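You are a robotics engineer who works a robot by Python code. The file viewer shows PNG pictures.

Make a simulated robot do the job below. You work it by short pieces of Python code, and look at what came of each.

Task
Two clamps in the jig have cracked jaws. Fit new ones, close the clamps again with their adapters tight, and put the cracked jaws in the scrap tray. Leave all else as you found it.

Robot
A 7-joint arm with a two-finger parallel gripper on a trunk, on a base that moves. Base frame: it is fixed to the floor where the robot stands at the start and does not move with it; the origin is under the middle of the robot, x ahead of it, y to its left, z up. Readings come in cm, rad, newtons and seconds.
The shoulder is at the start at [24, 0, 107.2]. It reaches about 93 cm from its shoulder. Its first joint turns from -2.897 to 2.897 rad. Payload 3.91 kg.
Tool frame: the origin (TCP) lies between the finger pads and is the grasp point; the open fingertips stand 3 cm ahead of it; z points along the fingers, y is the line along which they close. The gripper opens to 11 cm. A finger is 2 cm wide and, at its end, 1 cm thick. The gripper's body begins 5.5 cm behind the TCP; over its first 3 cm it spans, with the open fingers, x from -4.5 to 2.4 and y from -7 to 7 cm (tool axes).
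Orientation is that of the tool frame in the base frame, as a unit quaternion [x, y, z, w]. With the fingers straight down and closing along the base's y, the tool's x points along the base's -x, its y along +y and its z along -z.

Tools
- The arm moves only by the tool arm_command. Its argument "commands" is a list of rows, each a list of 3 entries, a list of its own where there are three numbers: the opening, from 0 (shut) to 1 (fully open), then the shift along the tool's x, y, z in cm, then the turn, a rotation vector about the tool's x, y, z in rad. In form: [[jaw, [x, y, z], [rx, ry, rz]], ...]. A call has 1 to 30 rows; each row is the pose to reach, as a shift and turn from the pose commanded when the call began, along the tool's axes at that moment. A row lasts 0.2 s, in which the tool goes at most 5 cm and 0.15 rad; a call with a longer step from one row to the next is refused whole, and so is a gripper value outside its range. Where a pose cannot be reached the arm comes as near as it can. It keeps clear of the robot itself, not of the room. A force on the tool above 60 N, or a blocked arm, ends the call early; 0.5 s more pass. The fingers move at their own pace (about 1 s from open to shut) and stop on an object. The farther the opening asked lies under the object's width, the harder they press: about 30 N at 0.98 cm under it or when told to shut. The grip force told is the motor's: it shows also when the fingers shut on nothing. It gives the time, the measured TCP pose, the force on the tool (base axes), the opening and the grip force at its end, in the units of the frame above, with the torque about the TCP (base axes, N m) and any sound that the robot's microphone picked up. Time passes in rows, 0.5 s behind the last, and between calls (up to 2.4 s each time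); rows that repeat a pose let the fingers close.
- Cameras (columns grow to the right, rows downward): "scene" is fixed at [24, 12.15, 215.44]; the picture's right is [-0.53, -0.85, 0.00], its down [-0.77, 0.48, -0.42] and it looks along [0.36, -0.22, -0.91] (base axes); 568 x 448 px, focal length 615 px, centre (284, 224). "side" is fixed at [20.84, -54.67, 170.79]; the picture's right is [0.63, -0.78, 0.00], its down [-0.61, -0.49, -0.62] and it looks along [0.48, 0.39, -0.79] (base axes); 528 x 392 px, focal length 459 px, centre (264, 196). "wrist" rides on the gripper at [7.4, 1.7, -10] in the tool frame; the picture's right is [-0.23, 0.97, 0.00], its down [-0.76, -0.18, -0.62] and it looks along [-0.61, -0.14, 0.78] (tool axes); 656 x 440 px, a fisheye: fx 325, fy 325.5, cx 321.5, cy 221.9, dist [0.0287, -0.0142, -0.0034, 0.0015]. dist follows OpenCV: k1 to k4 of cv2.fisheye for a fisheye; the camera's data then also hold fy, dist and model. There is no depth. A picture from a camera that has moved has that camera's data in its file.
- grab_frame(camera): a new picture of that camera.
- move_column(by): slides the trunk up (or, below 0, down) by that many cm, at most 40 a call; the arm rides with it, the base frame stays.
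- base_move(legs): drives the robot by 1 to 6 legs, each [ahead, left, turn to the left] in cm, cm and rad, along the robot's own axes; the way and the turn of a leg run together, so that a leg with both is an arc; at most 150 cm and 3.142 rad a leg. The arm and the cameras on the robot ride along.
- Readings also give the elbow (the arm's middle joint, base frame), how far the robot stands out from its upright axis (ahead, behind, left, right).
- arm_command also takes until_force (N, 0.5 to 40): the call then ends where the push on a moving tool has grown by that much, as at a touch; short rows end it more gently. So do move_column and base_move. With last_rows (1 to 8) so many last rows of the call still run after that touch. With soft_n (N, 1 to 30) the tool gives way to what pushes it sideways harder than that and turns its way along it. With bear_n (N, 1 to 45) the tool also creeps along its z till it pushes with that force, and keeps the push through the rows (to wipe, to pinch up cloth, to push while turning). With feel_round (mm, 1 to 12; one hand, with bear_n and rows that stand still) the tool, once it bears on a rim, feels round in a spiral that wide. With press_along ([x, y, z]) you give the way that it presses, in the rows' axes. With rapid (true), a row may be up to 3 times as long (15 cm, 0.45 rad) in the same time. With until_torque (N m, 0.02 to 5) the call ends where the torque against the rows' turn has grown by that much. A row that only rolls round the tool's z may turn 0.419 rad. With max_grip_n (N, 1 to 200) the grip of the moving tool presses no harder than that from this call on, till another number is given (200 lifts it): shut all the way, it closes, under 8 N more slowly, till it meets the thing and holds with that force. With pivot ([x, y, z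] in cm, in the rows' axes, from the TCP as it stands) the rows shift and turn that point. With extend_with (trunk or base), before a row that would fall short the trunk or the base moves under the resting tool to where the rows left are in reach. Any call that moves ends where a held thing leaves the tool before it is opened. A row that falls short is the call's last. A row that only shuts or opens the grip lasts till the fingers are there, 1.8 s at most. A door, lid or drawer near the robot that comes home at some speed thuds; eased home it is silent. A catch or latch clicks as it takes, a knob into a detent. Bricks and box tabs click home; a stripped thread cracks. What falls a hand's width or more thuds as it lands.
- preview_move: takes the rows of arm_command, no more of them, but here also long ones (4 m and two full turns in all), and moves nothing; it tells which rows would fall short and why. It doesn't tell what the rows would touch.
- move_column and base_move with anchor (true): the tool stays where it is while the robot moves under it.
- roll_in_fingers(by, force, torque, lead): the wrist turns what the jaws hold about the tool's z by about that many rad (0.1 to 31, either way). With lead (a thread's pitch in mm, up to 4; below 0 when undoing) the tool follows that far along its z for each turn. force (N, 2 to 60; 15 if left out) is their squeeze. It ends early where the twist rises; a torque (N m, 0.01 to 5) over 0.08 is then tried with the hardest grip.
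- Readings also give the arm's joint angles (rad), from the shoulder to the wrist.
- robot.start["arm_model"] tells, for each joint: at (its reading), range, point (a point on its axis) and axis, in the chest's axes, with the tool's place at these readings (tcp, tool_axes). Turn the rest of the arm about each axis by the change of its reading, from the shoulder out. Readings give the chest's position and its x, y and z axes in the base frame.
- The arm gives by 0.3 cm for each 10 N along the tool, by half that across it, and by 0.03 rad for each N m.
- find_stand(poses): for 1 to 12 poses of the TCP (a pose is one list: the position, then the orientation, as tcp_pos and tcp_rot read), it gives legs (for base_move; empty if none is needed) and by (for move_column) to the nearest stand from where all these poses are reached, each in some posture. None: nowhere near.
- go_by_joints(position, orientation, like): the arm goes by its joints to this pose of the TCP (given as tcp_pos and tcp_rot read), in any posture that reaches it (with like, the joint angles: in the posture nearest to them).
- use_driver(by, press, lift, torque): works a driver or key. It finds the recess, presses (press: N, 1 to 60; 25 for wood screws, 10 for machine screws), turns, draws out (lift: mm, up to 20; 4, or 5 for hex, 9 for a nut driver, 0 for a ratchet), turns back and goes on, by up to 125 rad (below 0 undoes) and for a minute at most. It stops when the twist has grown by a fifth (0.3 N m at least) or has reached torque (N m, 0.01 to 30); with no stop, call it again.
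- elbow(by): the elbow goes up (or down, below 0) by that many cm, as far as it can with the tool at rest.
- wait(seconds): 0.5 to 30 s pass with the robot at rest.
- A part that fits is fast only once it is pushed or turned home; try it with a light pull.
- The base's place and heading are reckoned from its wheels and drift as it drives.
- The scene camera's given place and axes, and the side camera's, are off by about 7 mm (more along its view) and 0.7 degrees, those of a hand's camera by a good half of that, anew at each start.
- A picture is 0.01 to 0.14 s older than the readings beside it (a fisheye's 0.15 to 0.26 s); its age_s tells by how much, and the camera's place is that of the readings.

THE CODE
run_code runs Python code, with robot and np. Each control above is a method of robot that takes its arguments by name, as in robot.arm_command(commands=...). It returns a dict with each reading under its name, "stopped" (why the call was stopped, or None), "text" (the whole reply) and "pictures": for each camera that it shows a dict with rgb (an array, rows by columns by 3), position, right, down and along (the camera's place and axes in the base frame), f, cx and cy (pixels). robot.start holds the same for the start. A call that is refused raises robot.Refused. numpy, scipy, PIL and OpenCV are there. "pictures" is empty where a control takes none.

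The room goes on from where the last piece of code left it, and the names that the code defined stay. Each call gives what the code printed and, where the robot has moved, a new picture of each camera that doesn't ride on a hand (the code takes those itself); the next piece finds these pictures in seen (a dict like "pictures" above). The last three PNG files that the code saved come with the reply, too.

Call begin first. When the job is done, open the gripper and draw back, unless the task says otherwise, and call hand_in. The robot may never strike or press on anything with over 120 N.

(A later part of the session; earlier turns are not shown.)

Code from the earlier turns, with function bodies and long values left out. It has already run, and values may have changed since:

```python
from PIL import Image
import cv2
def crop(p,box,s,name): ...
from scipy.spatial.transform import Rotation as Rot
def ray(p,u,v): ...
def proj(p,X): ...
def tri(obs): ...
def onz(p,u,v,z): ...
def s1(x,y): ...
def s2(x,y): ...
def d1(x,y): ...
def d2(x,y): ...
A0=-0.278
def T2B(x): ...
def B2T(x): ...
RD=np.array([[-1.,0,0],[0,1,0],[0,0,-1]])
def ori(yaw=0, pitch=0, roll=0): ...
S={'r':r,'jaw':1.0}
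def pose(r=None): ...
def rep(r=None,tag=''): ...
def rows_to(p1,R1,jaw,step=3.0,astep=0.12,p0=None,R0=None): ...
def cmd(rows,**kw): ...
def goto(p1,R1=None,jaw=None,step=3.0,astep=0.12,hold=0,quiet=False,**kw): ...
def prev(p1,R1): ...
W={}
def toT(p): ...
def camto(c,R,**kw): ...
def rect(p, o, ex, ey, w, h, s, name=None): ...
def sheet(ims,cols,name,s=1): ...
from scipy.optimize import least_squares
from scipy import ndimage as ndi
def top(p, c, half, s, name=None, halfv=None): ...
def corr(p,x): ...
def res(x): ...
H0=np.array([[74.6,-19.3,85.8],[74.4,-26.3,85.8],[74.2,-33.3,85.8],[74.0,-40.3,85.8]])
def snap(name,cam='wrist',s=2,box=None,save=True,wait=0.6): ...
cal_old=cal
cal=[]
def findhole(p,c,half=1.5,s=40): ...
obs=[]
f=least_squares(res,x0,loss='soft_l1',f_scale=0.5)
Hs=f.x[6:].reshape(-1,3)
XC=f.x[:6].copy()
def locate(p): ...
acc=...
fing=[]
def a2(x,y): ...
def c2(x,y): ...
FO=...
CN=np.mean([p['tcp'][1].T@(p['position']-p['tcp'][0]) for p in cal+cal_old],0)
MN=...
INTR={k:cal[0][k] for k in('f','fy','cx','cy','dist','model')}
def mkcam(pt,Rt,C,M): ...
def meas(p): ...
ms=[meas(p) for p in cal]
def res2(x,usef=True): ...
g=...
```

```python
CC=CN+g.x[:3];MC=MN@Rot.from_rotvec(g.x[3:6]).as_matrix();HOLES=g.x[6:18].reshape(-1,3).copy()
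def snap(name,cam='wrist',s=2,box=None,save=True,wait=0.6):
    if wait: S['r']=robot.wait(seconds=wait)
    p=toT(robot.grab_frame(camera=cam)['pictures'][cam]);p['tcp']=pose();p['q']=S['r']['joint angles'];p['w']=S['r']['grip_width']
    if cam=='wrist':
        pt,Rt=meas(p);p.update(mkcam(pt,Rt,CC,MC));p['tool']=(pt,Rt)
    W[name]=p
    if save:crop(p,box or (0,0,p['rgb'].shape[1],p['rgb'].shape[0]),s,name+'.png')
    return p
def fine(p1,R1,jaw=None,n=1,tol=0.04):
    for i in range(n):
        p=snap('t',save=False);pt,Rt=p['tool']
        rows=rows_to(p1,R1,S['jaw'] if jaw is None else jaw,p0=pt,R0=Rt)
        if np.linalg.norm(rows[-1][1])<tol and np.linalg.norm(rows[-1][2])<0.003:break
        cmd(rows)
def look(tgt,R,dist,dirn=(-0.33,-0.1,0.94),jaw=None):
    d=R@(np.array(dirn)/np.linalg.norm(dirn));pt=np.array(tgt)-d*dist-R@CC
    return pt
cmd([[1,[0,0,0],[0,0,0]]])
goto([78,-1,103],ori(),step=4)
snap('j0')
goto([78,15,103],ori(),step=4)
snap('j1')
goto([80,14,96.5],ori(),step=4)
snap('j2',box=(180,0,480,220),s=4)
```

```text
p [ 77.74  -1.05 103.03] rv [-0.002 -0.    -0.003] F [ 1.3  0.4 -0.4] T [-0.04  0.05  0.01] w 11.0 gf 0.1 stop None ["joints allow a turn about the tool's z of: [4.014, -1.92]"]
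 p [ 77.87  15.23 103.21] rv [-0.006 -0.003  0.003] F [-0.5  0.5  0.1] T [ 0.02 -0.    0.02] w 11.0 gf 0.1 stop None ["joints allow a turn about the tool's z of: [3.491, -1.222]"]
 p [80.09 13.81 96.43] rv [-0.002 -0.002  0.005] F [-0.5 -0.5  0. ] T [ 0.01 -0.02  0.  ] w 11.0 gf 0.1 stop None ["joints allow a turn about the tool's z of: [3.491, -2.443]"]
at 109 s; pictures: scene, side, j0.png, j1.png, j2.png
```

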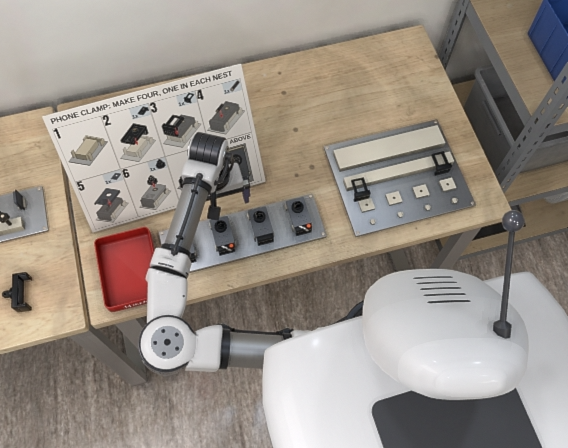

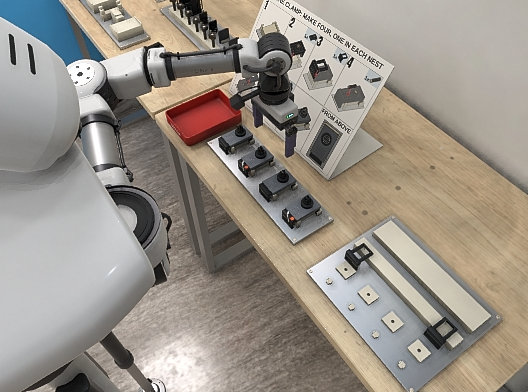

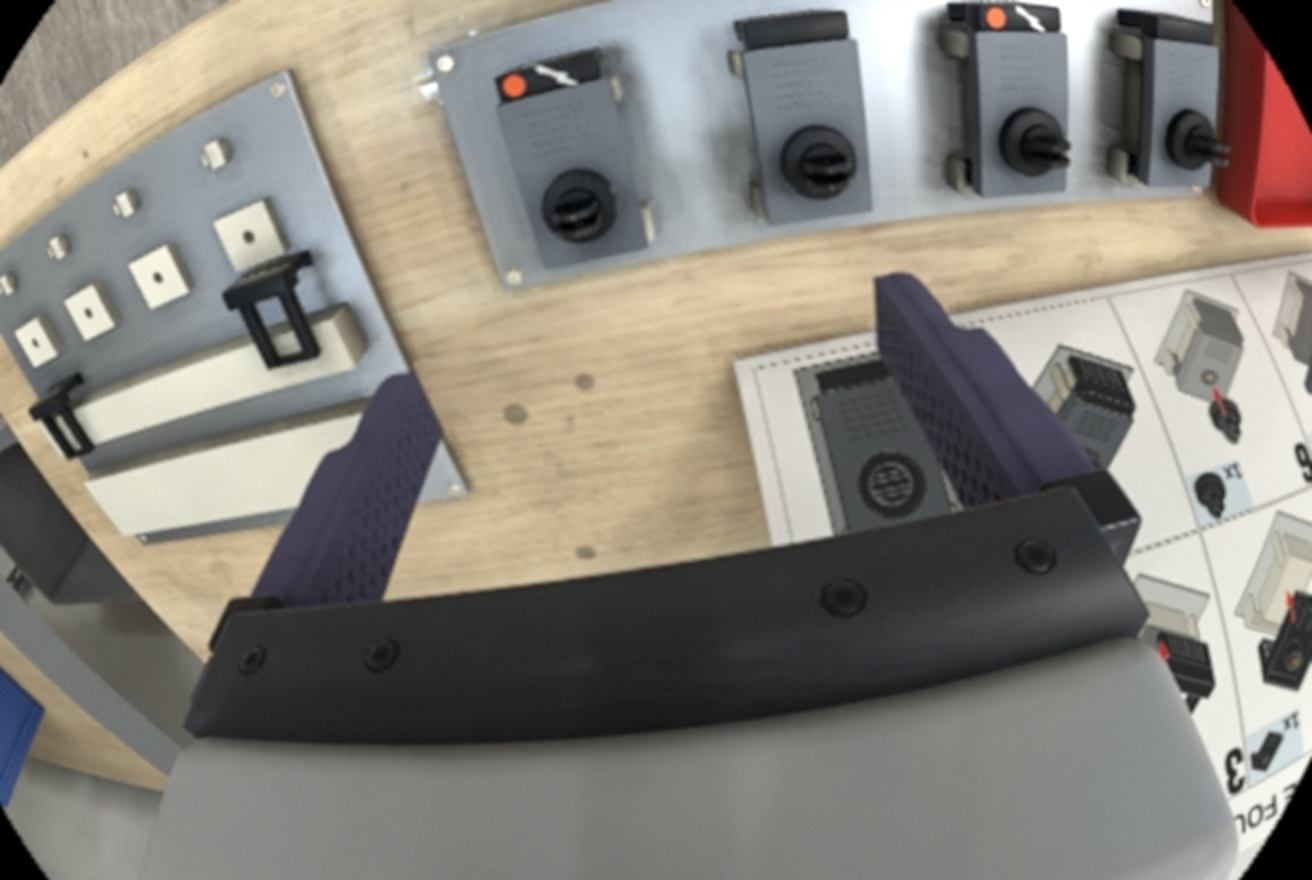

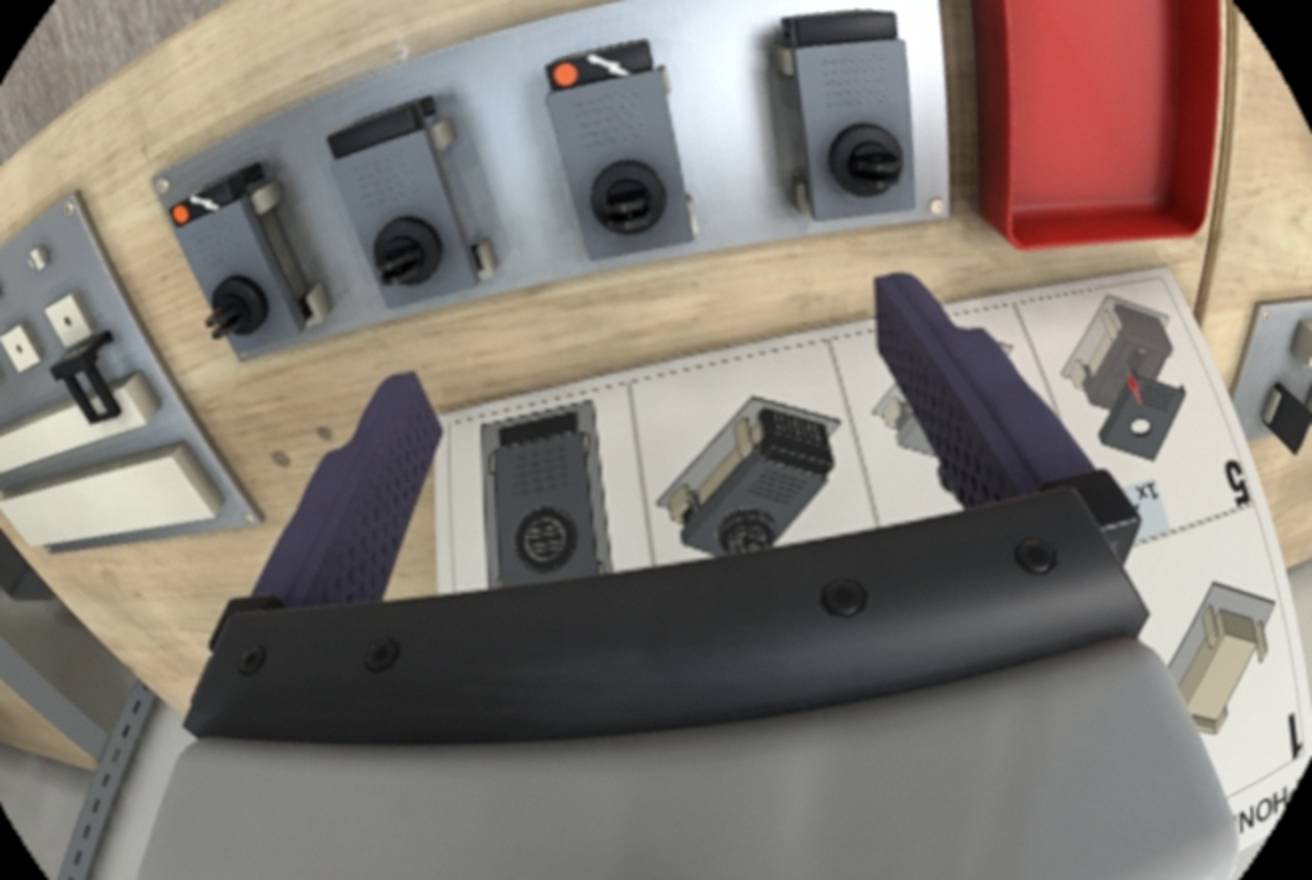

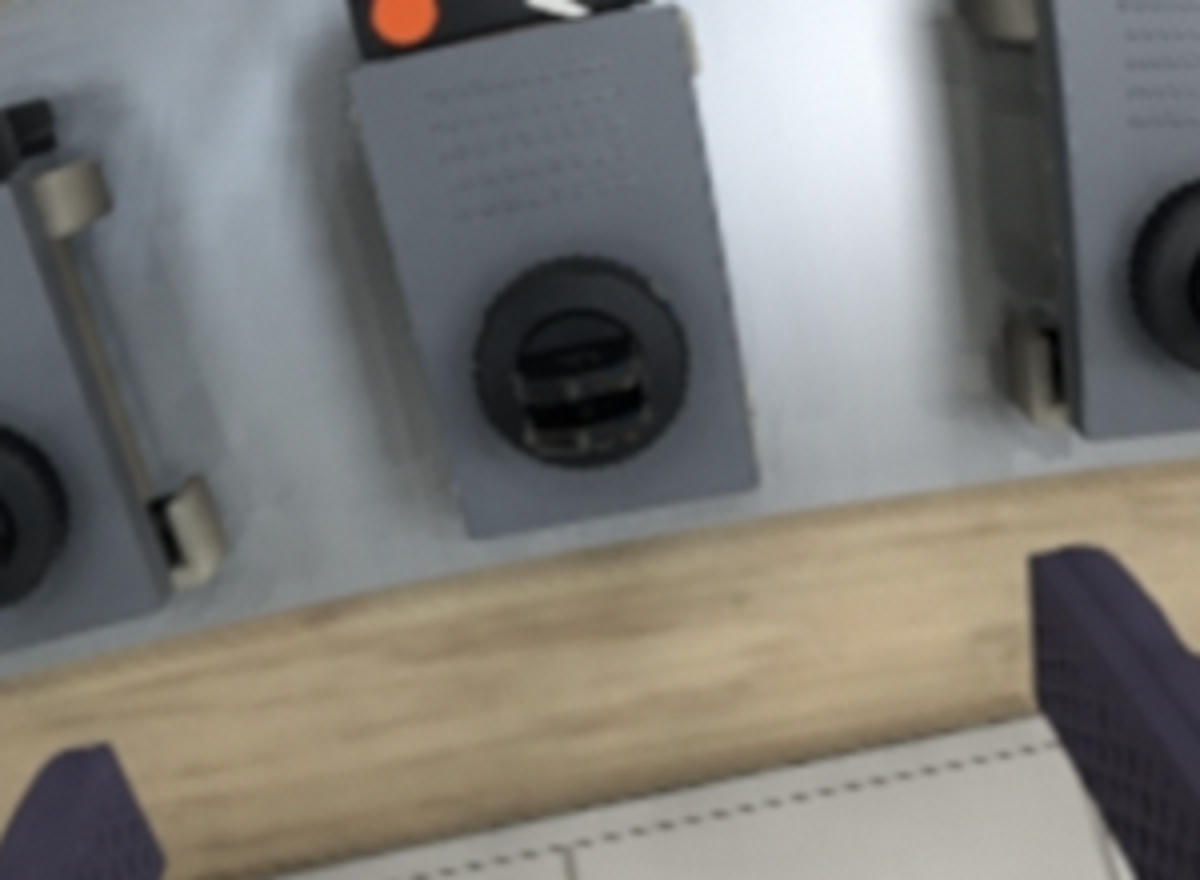

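```python
def fixold(p):
    q=dict(p);pt,Rt=meas(p);q.update(mkcam(pt,Rt,CC,MC));q['tool']=(pt,Rt);return q
seq=[fixold(p) for p in cal_old[-4:]+cal[:3]+cal[-1:]]
for p in seq:
    pt,Rt=p['tool'];print(pt,[np.round(pt+Rt@np.array([0,s*6,3]),1) for s in(1,-1)])
sheet([top(p,[79,-24,88.5],6,28,halfv=10) for p in seq],3,'a')
crop(seen['side'],(295,200,515,392),5,'b.png')
```

```text
[ 80.496 -27.569  98.141] [array([ 79.6, -21.6,  95.3]), array([ 79.5, -33.6,  95.3])]
[ 76.349 -31.895  99.918] [array([ 76.3, -25.3,  98.9]), array([ 76.4, -36.7,  95.3])]
[ 75.437 -22.4   101.158] [array([ 75.4, -17.6,  96.5]), array([ 75.5, -29. , 100.1])]
[ 77.973 -28.012  94.738] [array([ 77.9, -22. ,  91.7]), array([ 78. , -34. ,  91.7])]
[ 74.91  -29.386  96.126] [array([ 74.9, -23.4,  93.2]), array([ 74.9, -35.4,  93.1])]
[ 71.919 -28.366 104.09 ] [array([ 71.9, -22.4, 101.1]), array([ 71.9, -34.4, 101.1])]
[ 72.492 -30.095 102.014] [array([ 69.1, -25.1,  99. ]), array([ 75.9, -35.1,  99. ])]
[ 75.046 -29.705  94.984] [array([ 75. , -23.7,  92. ]), array([ 75. , -35.7,  92. ])]
at 109 s; pictures: a.png, b.png
```

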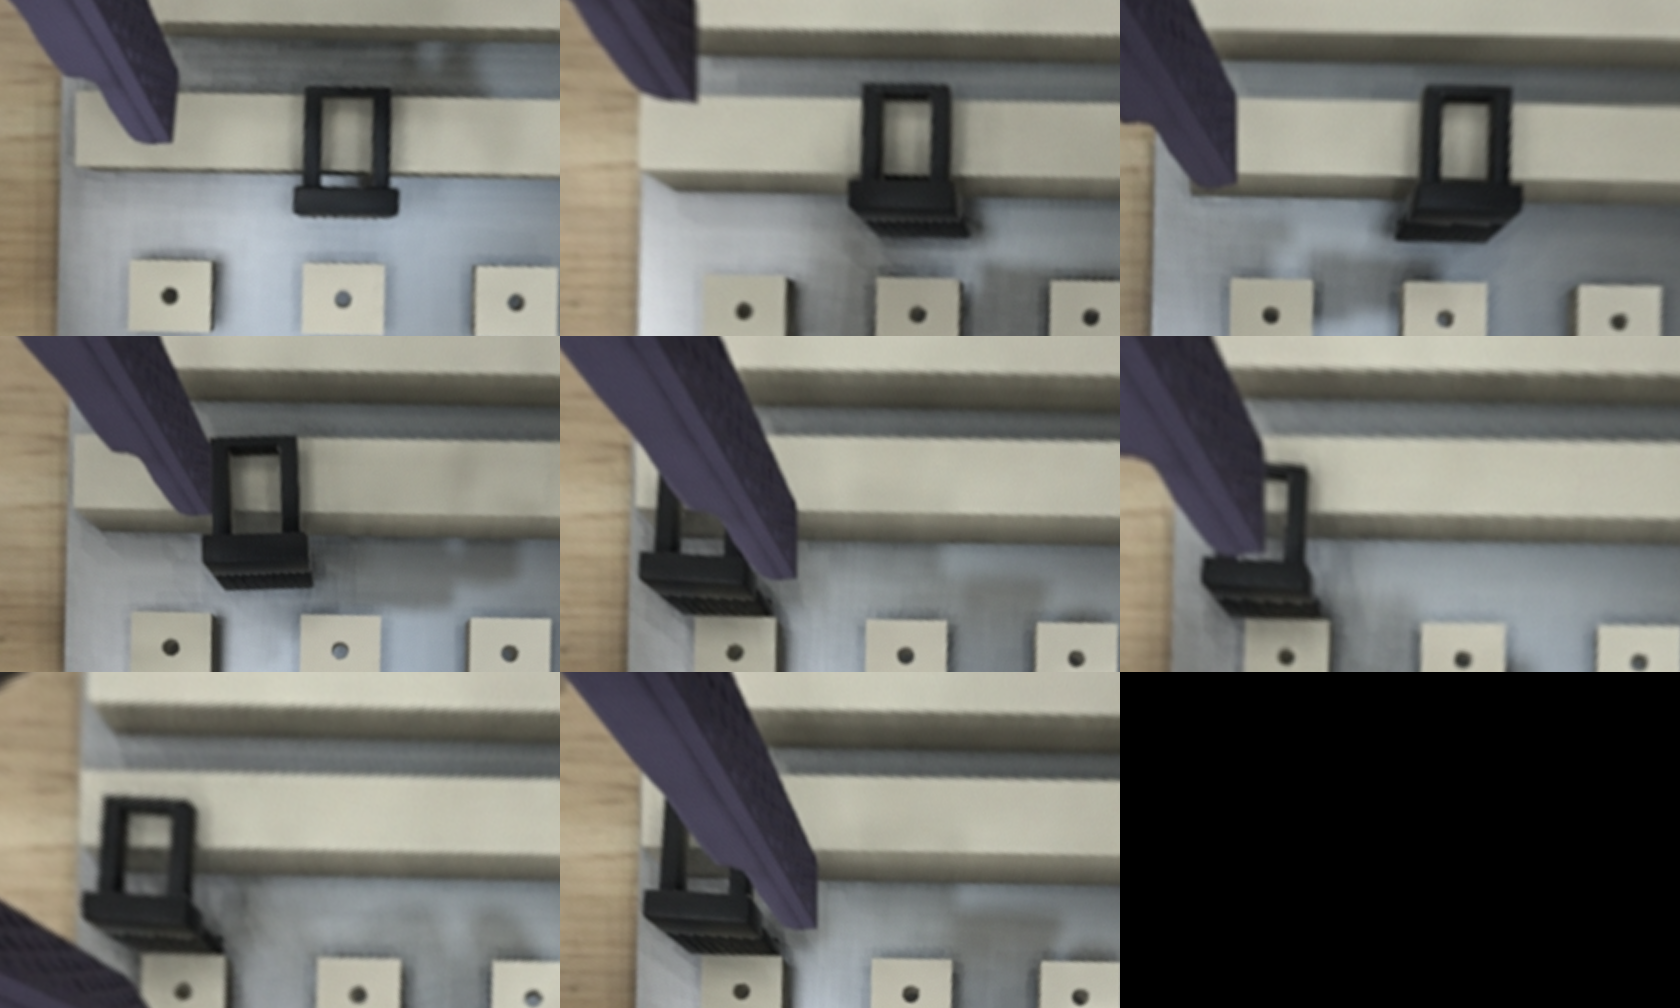

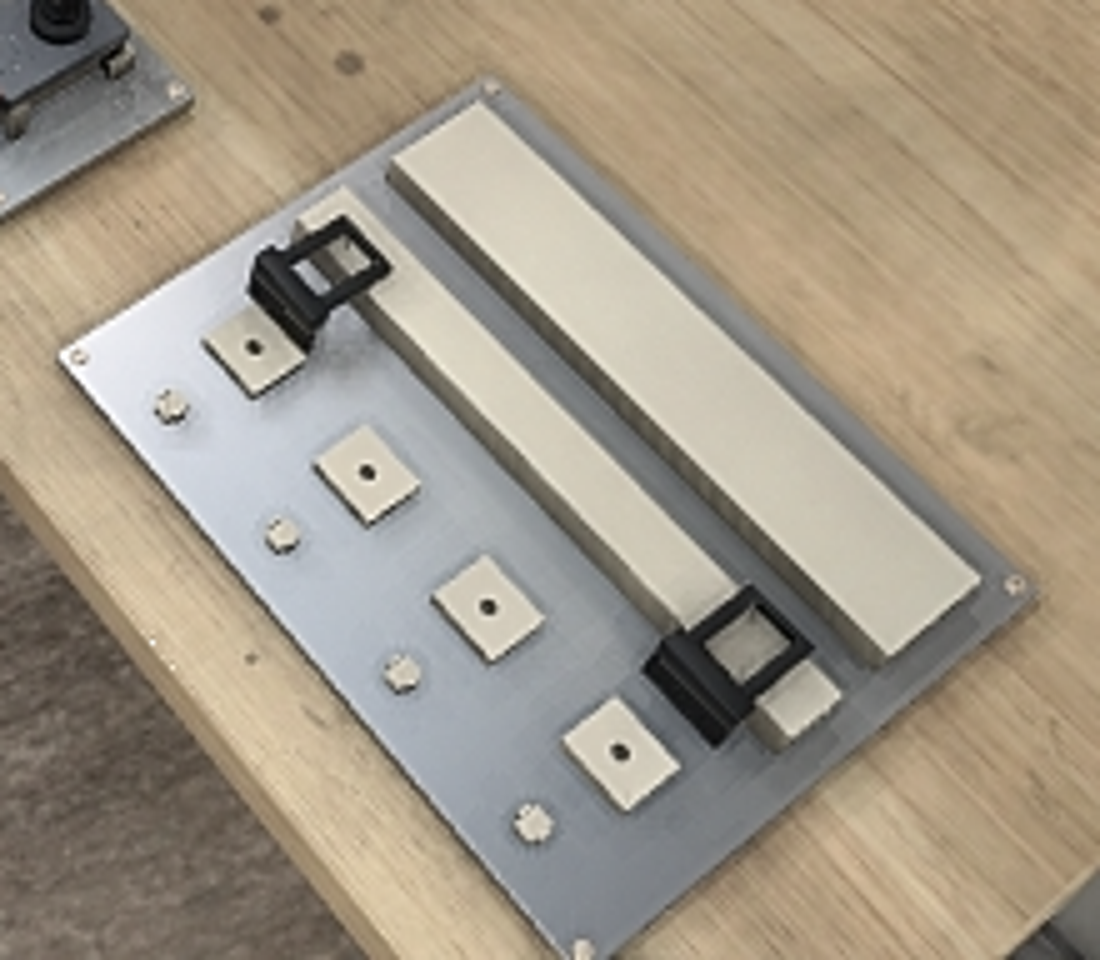

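```python
def dots(p):
    im=p['rgb'].astype(int);m=(im[...,0]>190)&(im[...,1]>70)&(im[...,1]<150)&(im[...,2]<100)&(im[...,0]-im[...,1]>85)
    lab,n=ndi.label(m);out=[]
    for i in range(1,n+1):
        yy,xx=np.nonzero(lab==i)
        if len(yy)>15:out.append((xx.mean(),yy.mean()))
    return out
goto([76,14,100],ori(),quiet=True)
J=[W['j0'],W['j1'],W['j2']]
for nm,pt,R in [('k0',[77,14.5,97.5],ori()),('k1',[74,14.5,97],ori(pitch=0.5)),('k2',[76,5,98],ori()),('k3',[77,-3.5,97.5],ori()),('k4',[74,-3.5,97],ori(pitch=0.5)),('k5',[75,-4,98],ori(yaw=1.2)),('k6',[74,-3,98],ori(yaw=-1.2))]:
    t=prev(pt,R)
    if 'every row' not in t: print(nm,t);continue
    goto(pt,R,quiet=True);J.append(snap(nm,save=False))
for c in ([72.5,13.7,89.8],[72.1,-4.3,89.8]):
    o=[]
    for p in J:
        uv=proj(p,c)
        for d in dots(p):
            if np.hypot(*(uv-d))<35 and 12<d[1]:o.append((p,*d))
    print(tri(o))
sheet([W[k]['rgb'][:300] for k in('k0','k1','k3','k4','k5','k6')],2,'a',1.3)
```

```text
(array([72.213, 13.653, 89.302]), [0.065, 0.069, 0.072, 0.035, 0.048, 0.148])
(array([71.837, -4.242, 89.362]), [0.047, 0.059, 0.021, 0.034, 0.113, 0.087, 0.142, 0.088, 0.031])
at 128 s; pictures: scene, side, a.png
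```

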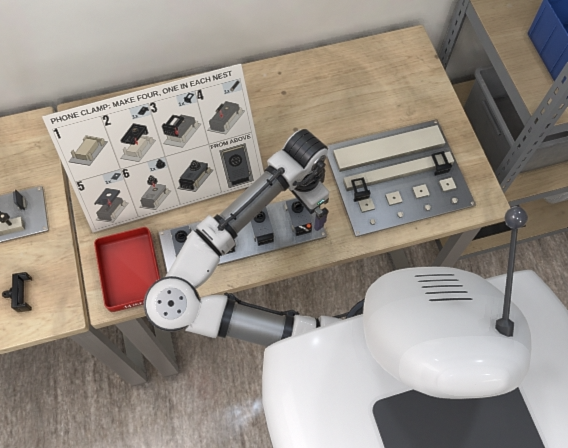

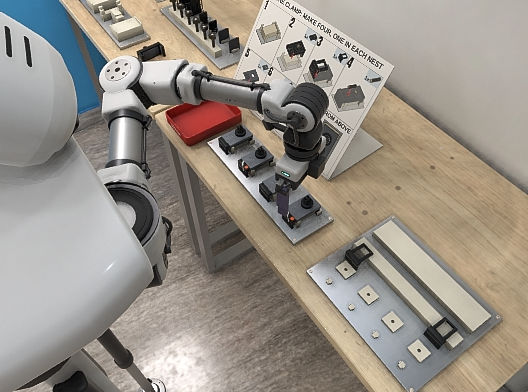

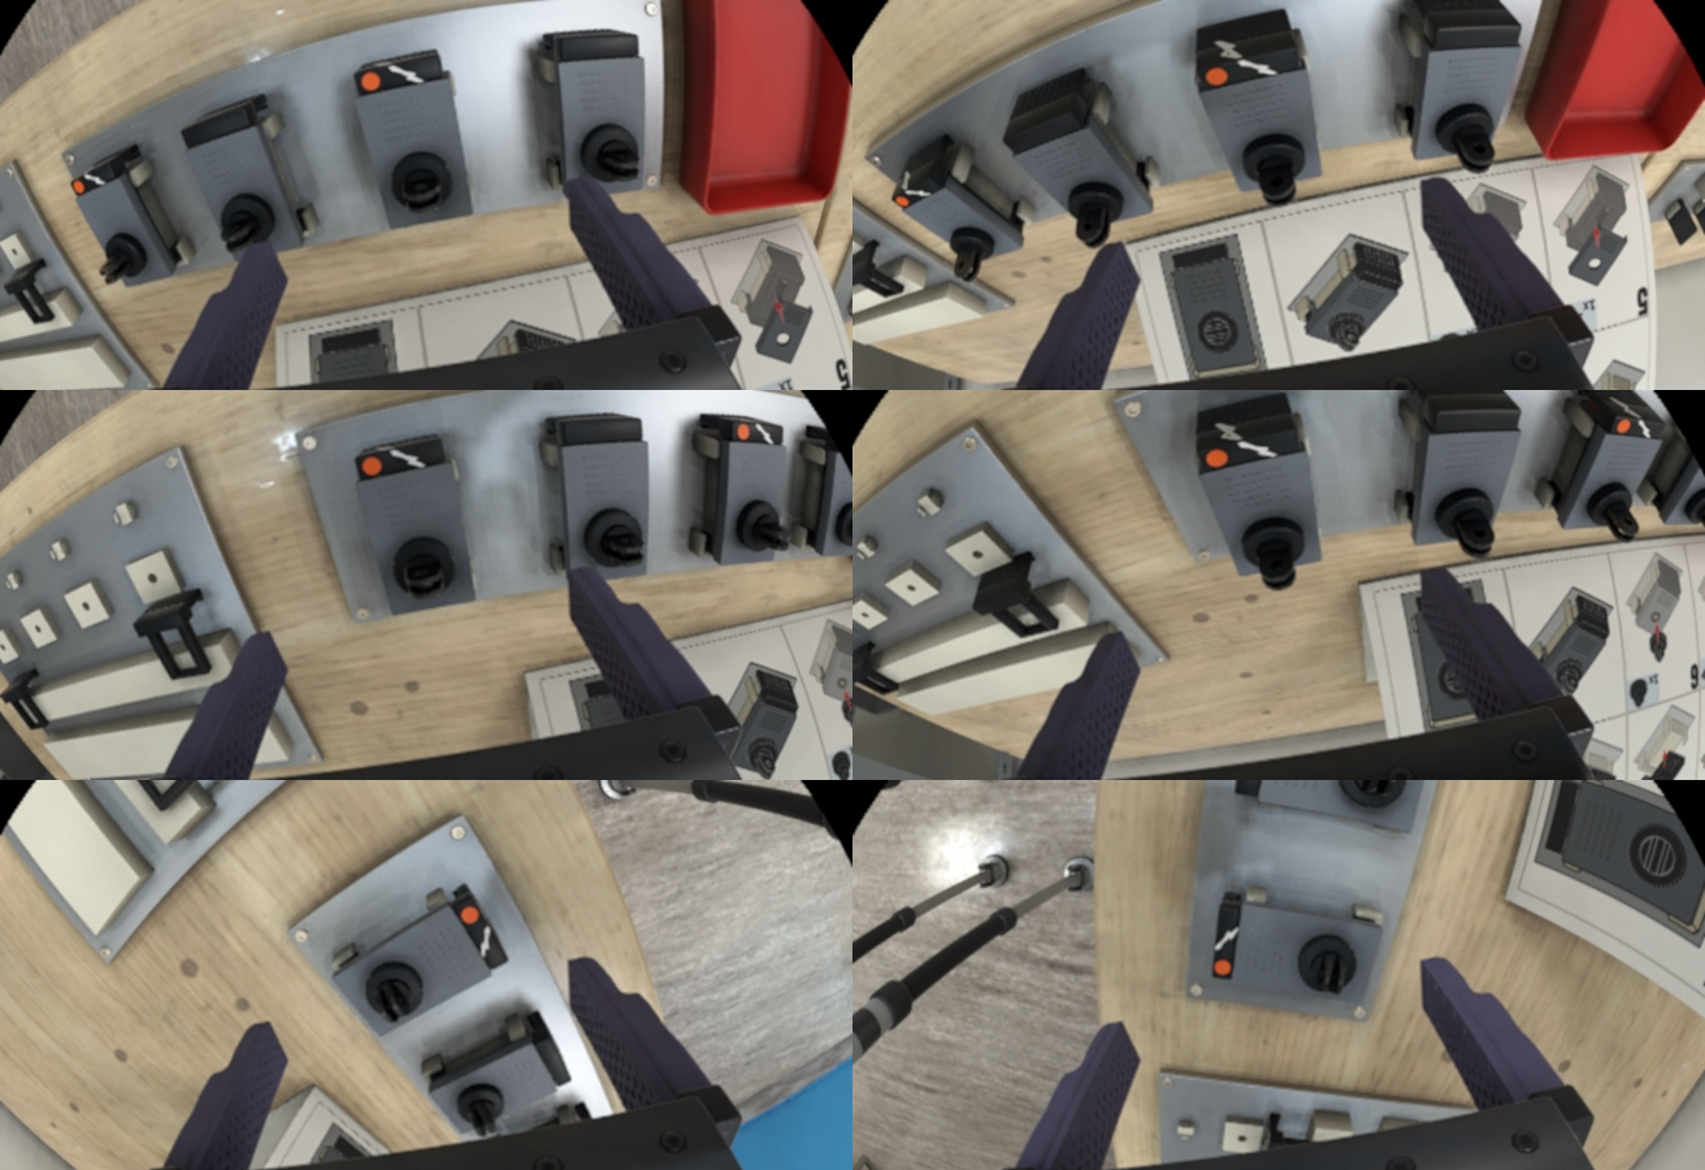

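```python
dA=-0.0205
Q=Rot.from_euler('z',-dA).as_matrix()
done=set()
for p in list(W.values())+cal+fing:
    if id(p) in done:continue
    done.add(id(p))
    for k in('position','right','down','along'):p[k]=Q@p[k]
    for k in('tcp','tool'):
        if k in p:p[k]=(Q@p[k][0],Q@p[k][1])
HOLES=HOLES@Q.T;A0+=dA;RT=Rot.from_euler('z',A0).as_matrix()
print(HOLES,Q@[72.213,13.653,89.302],Q@[71.837,-4.242,89.362])
def gam(im,g=0.6):return (255*(im/255.)**g).astype(np.uint8)
def topg(p,c,hu,hv,s=60,g=0.65,step=1):
    im=np.ascontiguousarray(gam(top(p,c,hu,s,halfv=hv),g))
    for u in np.arange(np.ceil(c[0]-hu),c[0]+hu,step):
        y=int(round((c[0]+hu-u)*s-.5));cv2.line(im,(0,y),(10,y),(255,255,0),1);cv2.putText(im,'%g'%u,(12,y+4),0,0.4,(255,255,0),1)
        for v in np.arange(np.ceil(c[1]-hv),c[1]+hv,step):
            x=int(round((c[1]+hv-v)*s-.5));cv2.circle(im,(x,y),1,(0,255,0),-1)
    for v in np.arange(np.ceil(c[1]-hv),c[1]+hv,step):
        x=int(round((c[1]+hv-v)*s-.5));cv2.line(im,(x,0),(x,10),(255,255,0),1);cv2.putText(im,'%g'%v,(x-8,22),0,0.4,(255,255,0),1)
    return im
sheet([topg(W[k],[75.5,-1.5,89.6],5,3.5) for k in('j0','k3','k4','k5','k6','k2')],3,'a')
sheet([topg(W[k],[75.5,16.5,89.6],5,3.5) for k in('j1','j2','k0','k1','k2','k3')],3,'b')
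```

```text
[[ 74.661 -18.004  86.616]
 [ 74.655 -24.755  86.62 ]
 [ 74.665 -31.49   86.642]
 [ 74.673 -38.221  86.65 ]] [71.918 15.13  89.302] [71.909 -2.769 89.362]
at 128 s; pictures: a.png, b.png
```

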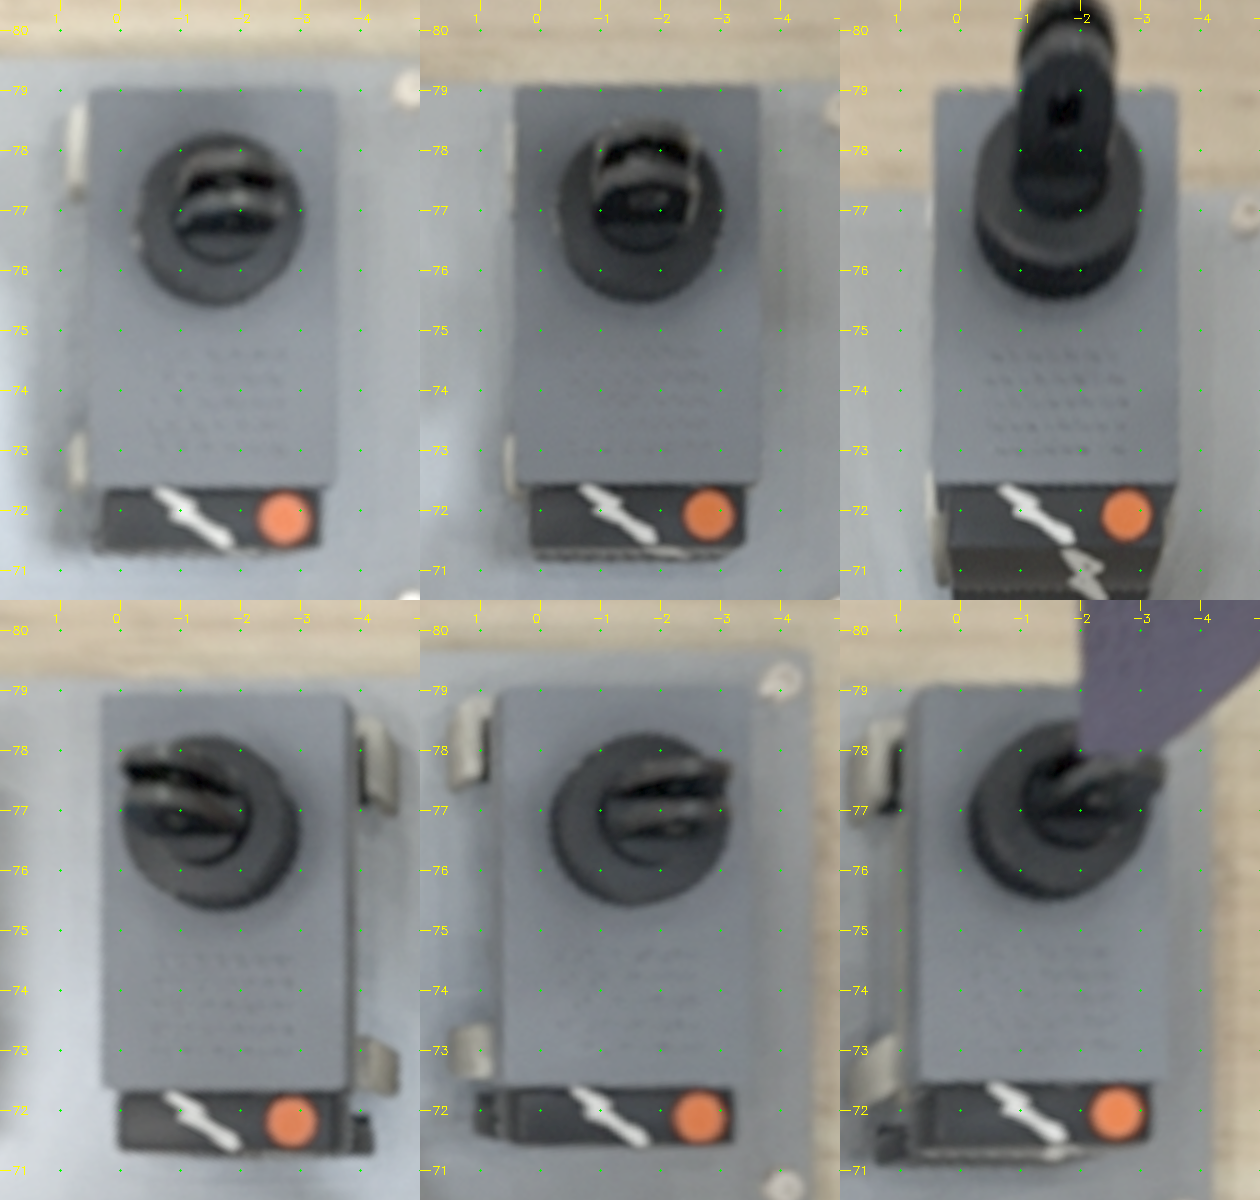

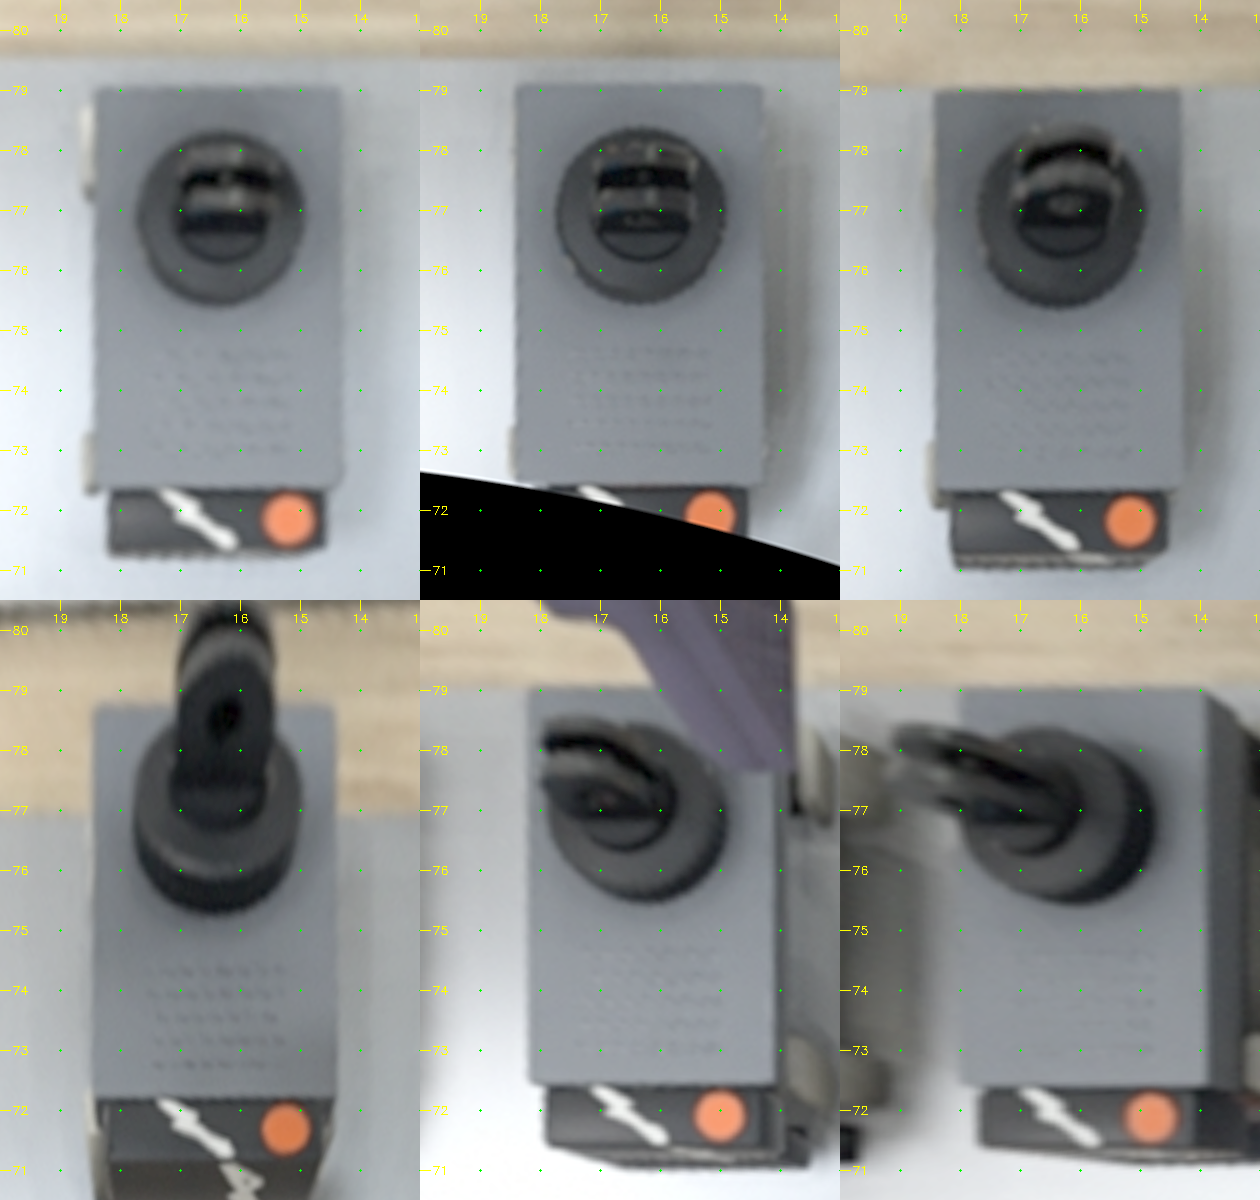

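```python
goto([74,-3,99],ori(),quiet=True)
for nm,pt,R in [('l0',[75,-3,97],ori(pitch=0.85)),('l1',[77,-4,98.5],ori(yaw=1.5,pitch=0.7)),('l2',[77,-6,98],ori(yaw=1.2,pitch=0.8))]:
    print(nm,prev(pt,R))
```

```text
l0 would fall short: row 3 (row 3: joint 4 at its end (1 is at the shoulder); short by 0.8 cm and 0.314 rad; the last pose is in reach with the trunk moved by -15.0 cm; with extend_with the robot looks for a place from which the rows are in reach)
l1 every row is in reach
l2 every row is in reach
at 130 s; pictures: scene, side
```

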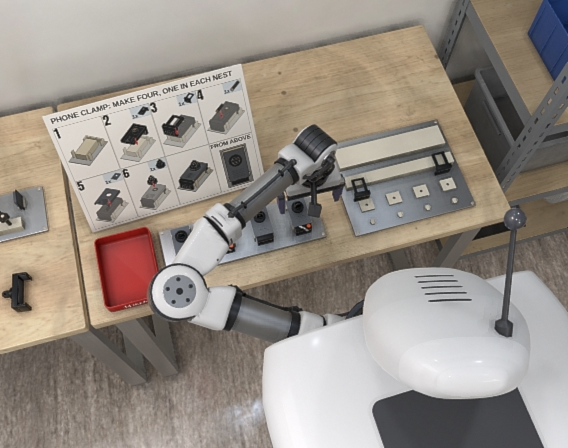

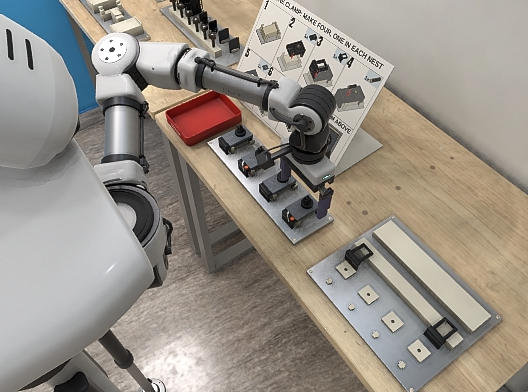

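```python
def sideg(p,c,axis,hw,hh,s=70,g=0.65):
    # vertical plane through c; axis 'u': picture right=+u (seen from -v); axis 'v': picture right=-v (seen from the robot)
    ex=np.array([1.,0,0]) if axis=='u' else np.array([0,-1.,0]);k=0 if axis=='u' else 1
    o=np.array(c,float)-ex*hw+np.array([0,0,hh])
    im=np.ascontiguousarray(gam(rect(p,o,ex,[0,0,-1],2*hw,2*hh,s),g))
    for z in np.arange(np.ceil(c[2]-hh),c[2]+hh):
        y=int(round((o[2]-z)*s-.5));cv2.putText(im,'%g'%z,(2,y+4),0,0.4,(255,255,0),1)
        for a in np.arange(np.ceil(c[k]-hw),c[k]+hw):
            x=int(round((a-o[k])*ex[k]*s-.5));cv2.circle(im,(x,y),1,(0,255,0),-1)
    for a in np.arange(np.ceil(c[k]-hw),c[k]+hw):
        x=int(round((a-o[k])*ex[k]*s-.5));cv2.putText(im,'%g'%a,(x-8,12),0,0.4,(255,255,0),1)
    return im
goto([76,-4,100],ori(yaw=1.5,pitch=0.3),quiet=True)
goto([76,-4,97.5],ori(yaw=1.5,pitch=0.7));snap('l1',save=False)
print(prev([76,-6,95.5],ori(yaw=1.5,pitch=0.9)))
goto([76,-6,95.5],ori(yaw=1.5,pitch=0.9));snap('l2',save=False)
sheet([sideg(W[k],[75.5,v,89.5],'u',5.5,4) for k in('l1','l2') for v in(-3.62,-1.57)],2,'a')
crop(W['l2'],(150,0,500,260),3.5,'b.png')
```

```text
p [76.01 -4.1  97.58] rv [ 0.522 -0.565  1.434] F [-0.4 -0.3  0.4] T [ 0.01 -0.02 -0.05] w 11.0 gf 0.0 stop None ["joints allow a turn about the tool's z of: [5.76, -0.175]"]
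every row is in reach
 p [76.12 -5.85 95.64] rv [ 0.67  -0.714  1.394] F [ 0.3 -0.  -0.5] T [0.02 0.02 0.04] w 11.0 gf 0.0 stop None ["joints allow a turn about the tool's z of: [5.934, 0.0]"]
at 136 s; pictures: scene, side, a.png, b.png
```

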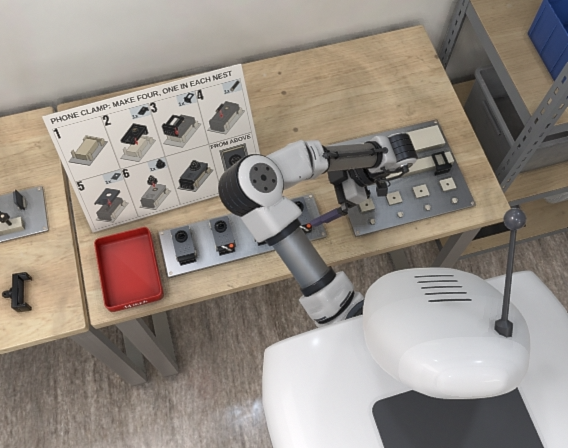

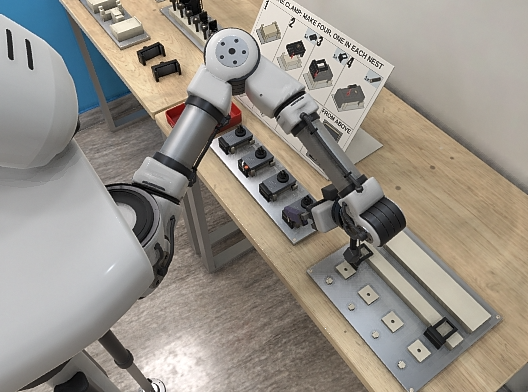

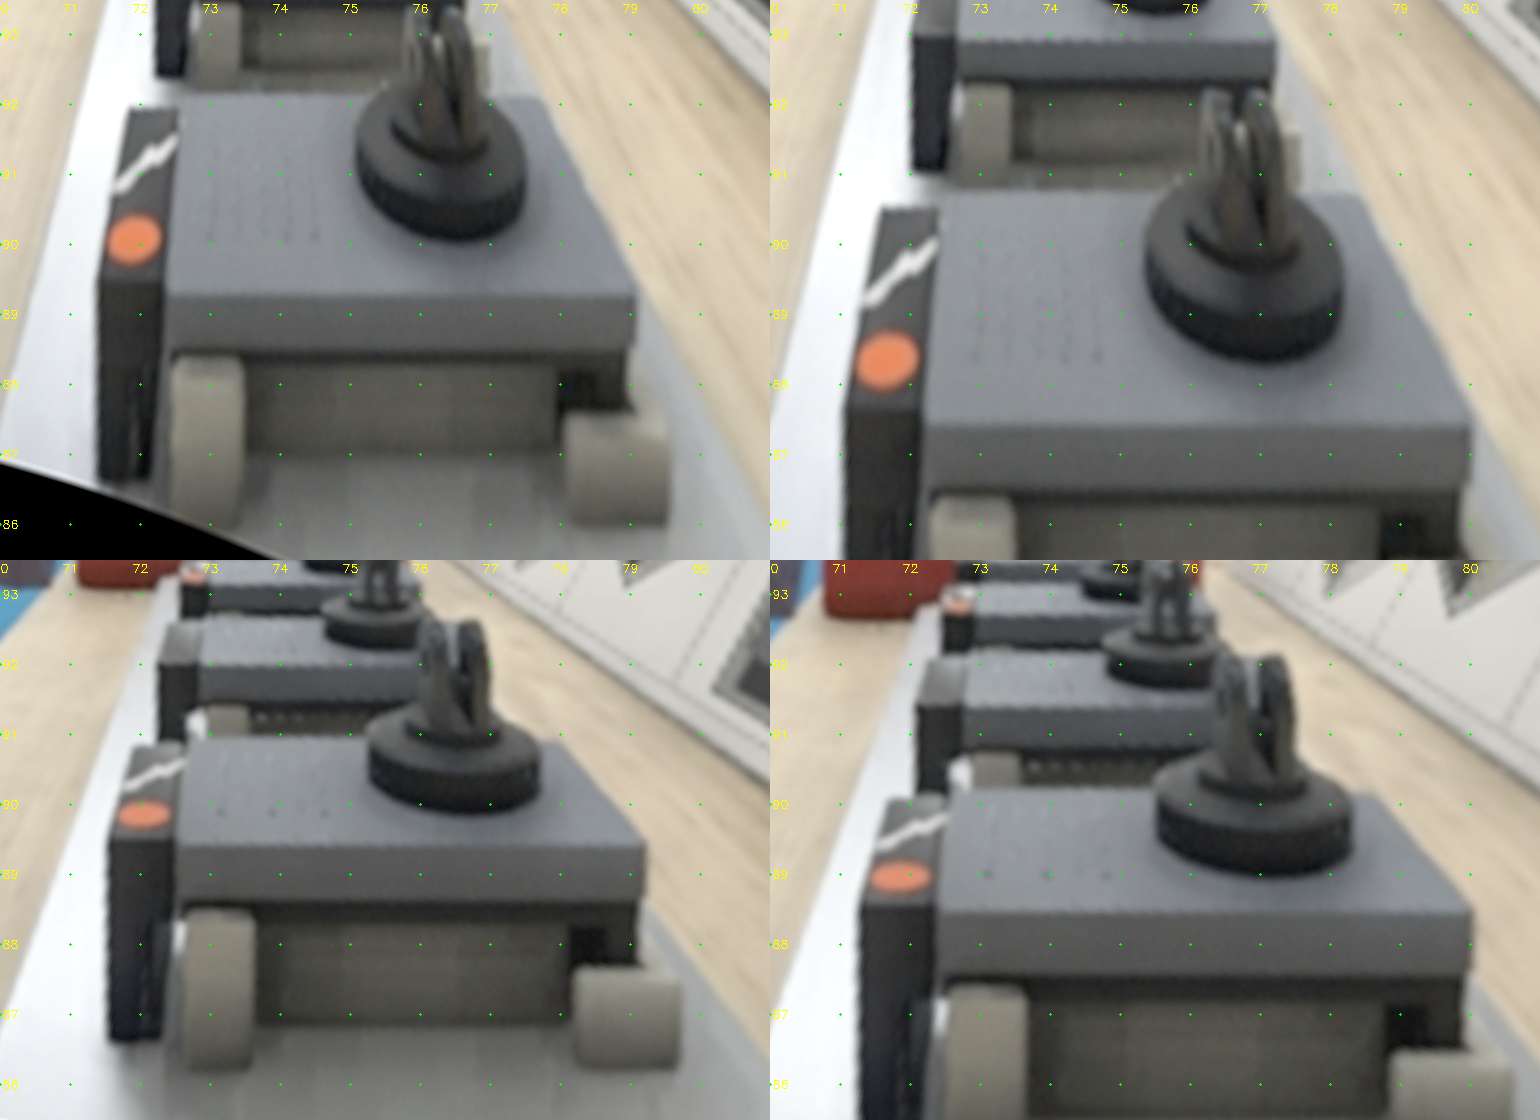

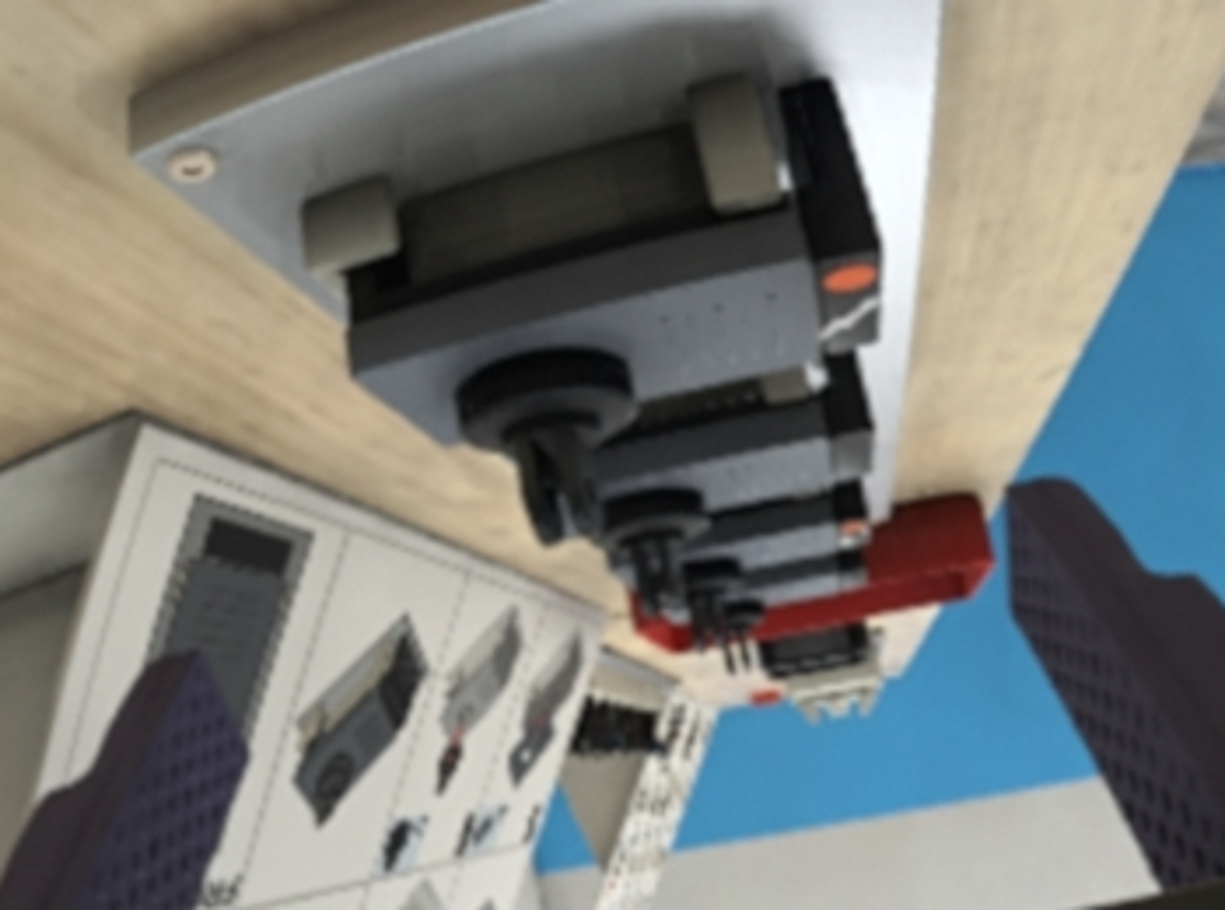

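```python
goto([76,-4,101],ori(yaw=1.2,pitch=0.3),quiet=True)
goto([76.85,-1.57,98],ori(),jaw=0.42,quiet=True)
goto([76.85,-1.57,95.6],ori(),quiet=True)
fine([76.85,-1.57,95.6],ori(),n=2)
def tipmark(im,p,c,hu,hv,s,w=None):
    # draw fingertip footprints (dropped straight down) and the tool axis on a top view
    pt,Rt=p['tool'];w=p['w'] if w is None else w
    def px(X):return (int(round((c[1]+hv-X[1])*s-.5)),int(round((c[0]+hu-X[0])*s-.5)))
    t=(c[2]-pt[2])/Rt[2,2]
    for sg in(1,-1):
        q=[px(pt+Rt@np.array([x,sg*y,t])) for x,y in[(1,w/2),(1,w/2+1),(-1,w/2+1),(-1,w/2)]]
        cv2.polylines(im,[np.array(q)],True,(255,0,255),1)
    cv2.drawMarker(im,px(pt+Rt@np.array([0,0,t])),(255,0,0),cv2.MARKER_CROSS,14,1)
    return im
def view(p,c,hu=5,hv=4,s=80,name='a',circ=None,g=0.65,w=None):
    im=tipmark(topg(p,c,hu,hv,s,g),p,c,hu,hv,s,w)
    for (u,v,r_) in circ or []:
        cv2.circle(im,(int(round((c[1]+hv-v)*s-.5)),int(round((c[0]+hu-u)*s-.5))),int(r_*s),(0,255,255),1)
    if name:Image.fromarray(im).save(name+'.png')
    return im
p=snap('m0',save=False);print(p['tool'][0],Rot.from_matrix(p['tool'][1]@RD.T).as_rotvec());rep()
view(p,[75.5,-1.5,89.35],circ=[(76.85,-1.57,1.37)],s=100)
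```

```text
[76.768 -1.56  95.593] [-0.008 -0.003  0.   ]
 p [76.68 -1.53 95.67] rv [-0.008 -0.003  0.001] F [-0.1  0.6  0.1] T [ 0.   -0.01  0.  ] w 4.59 gf 0.1 stop None ['mean force: [-0.19, 0.0, -0.15]']
at 144 s; pictures: scene, side, a.png
```

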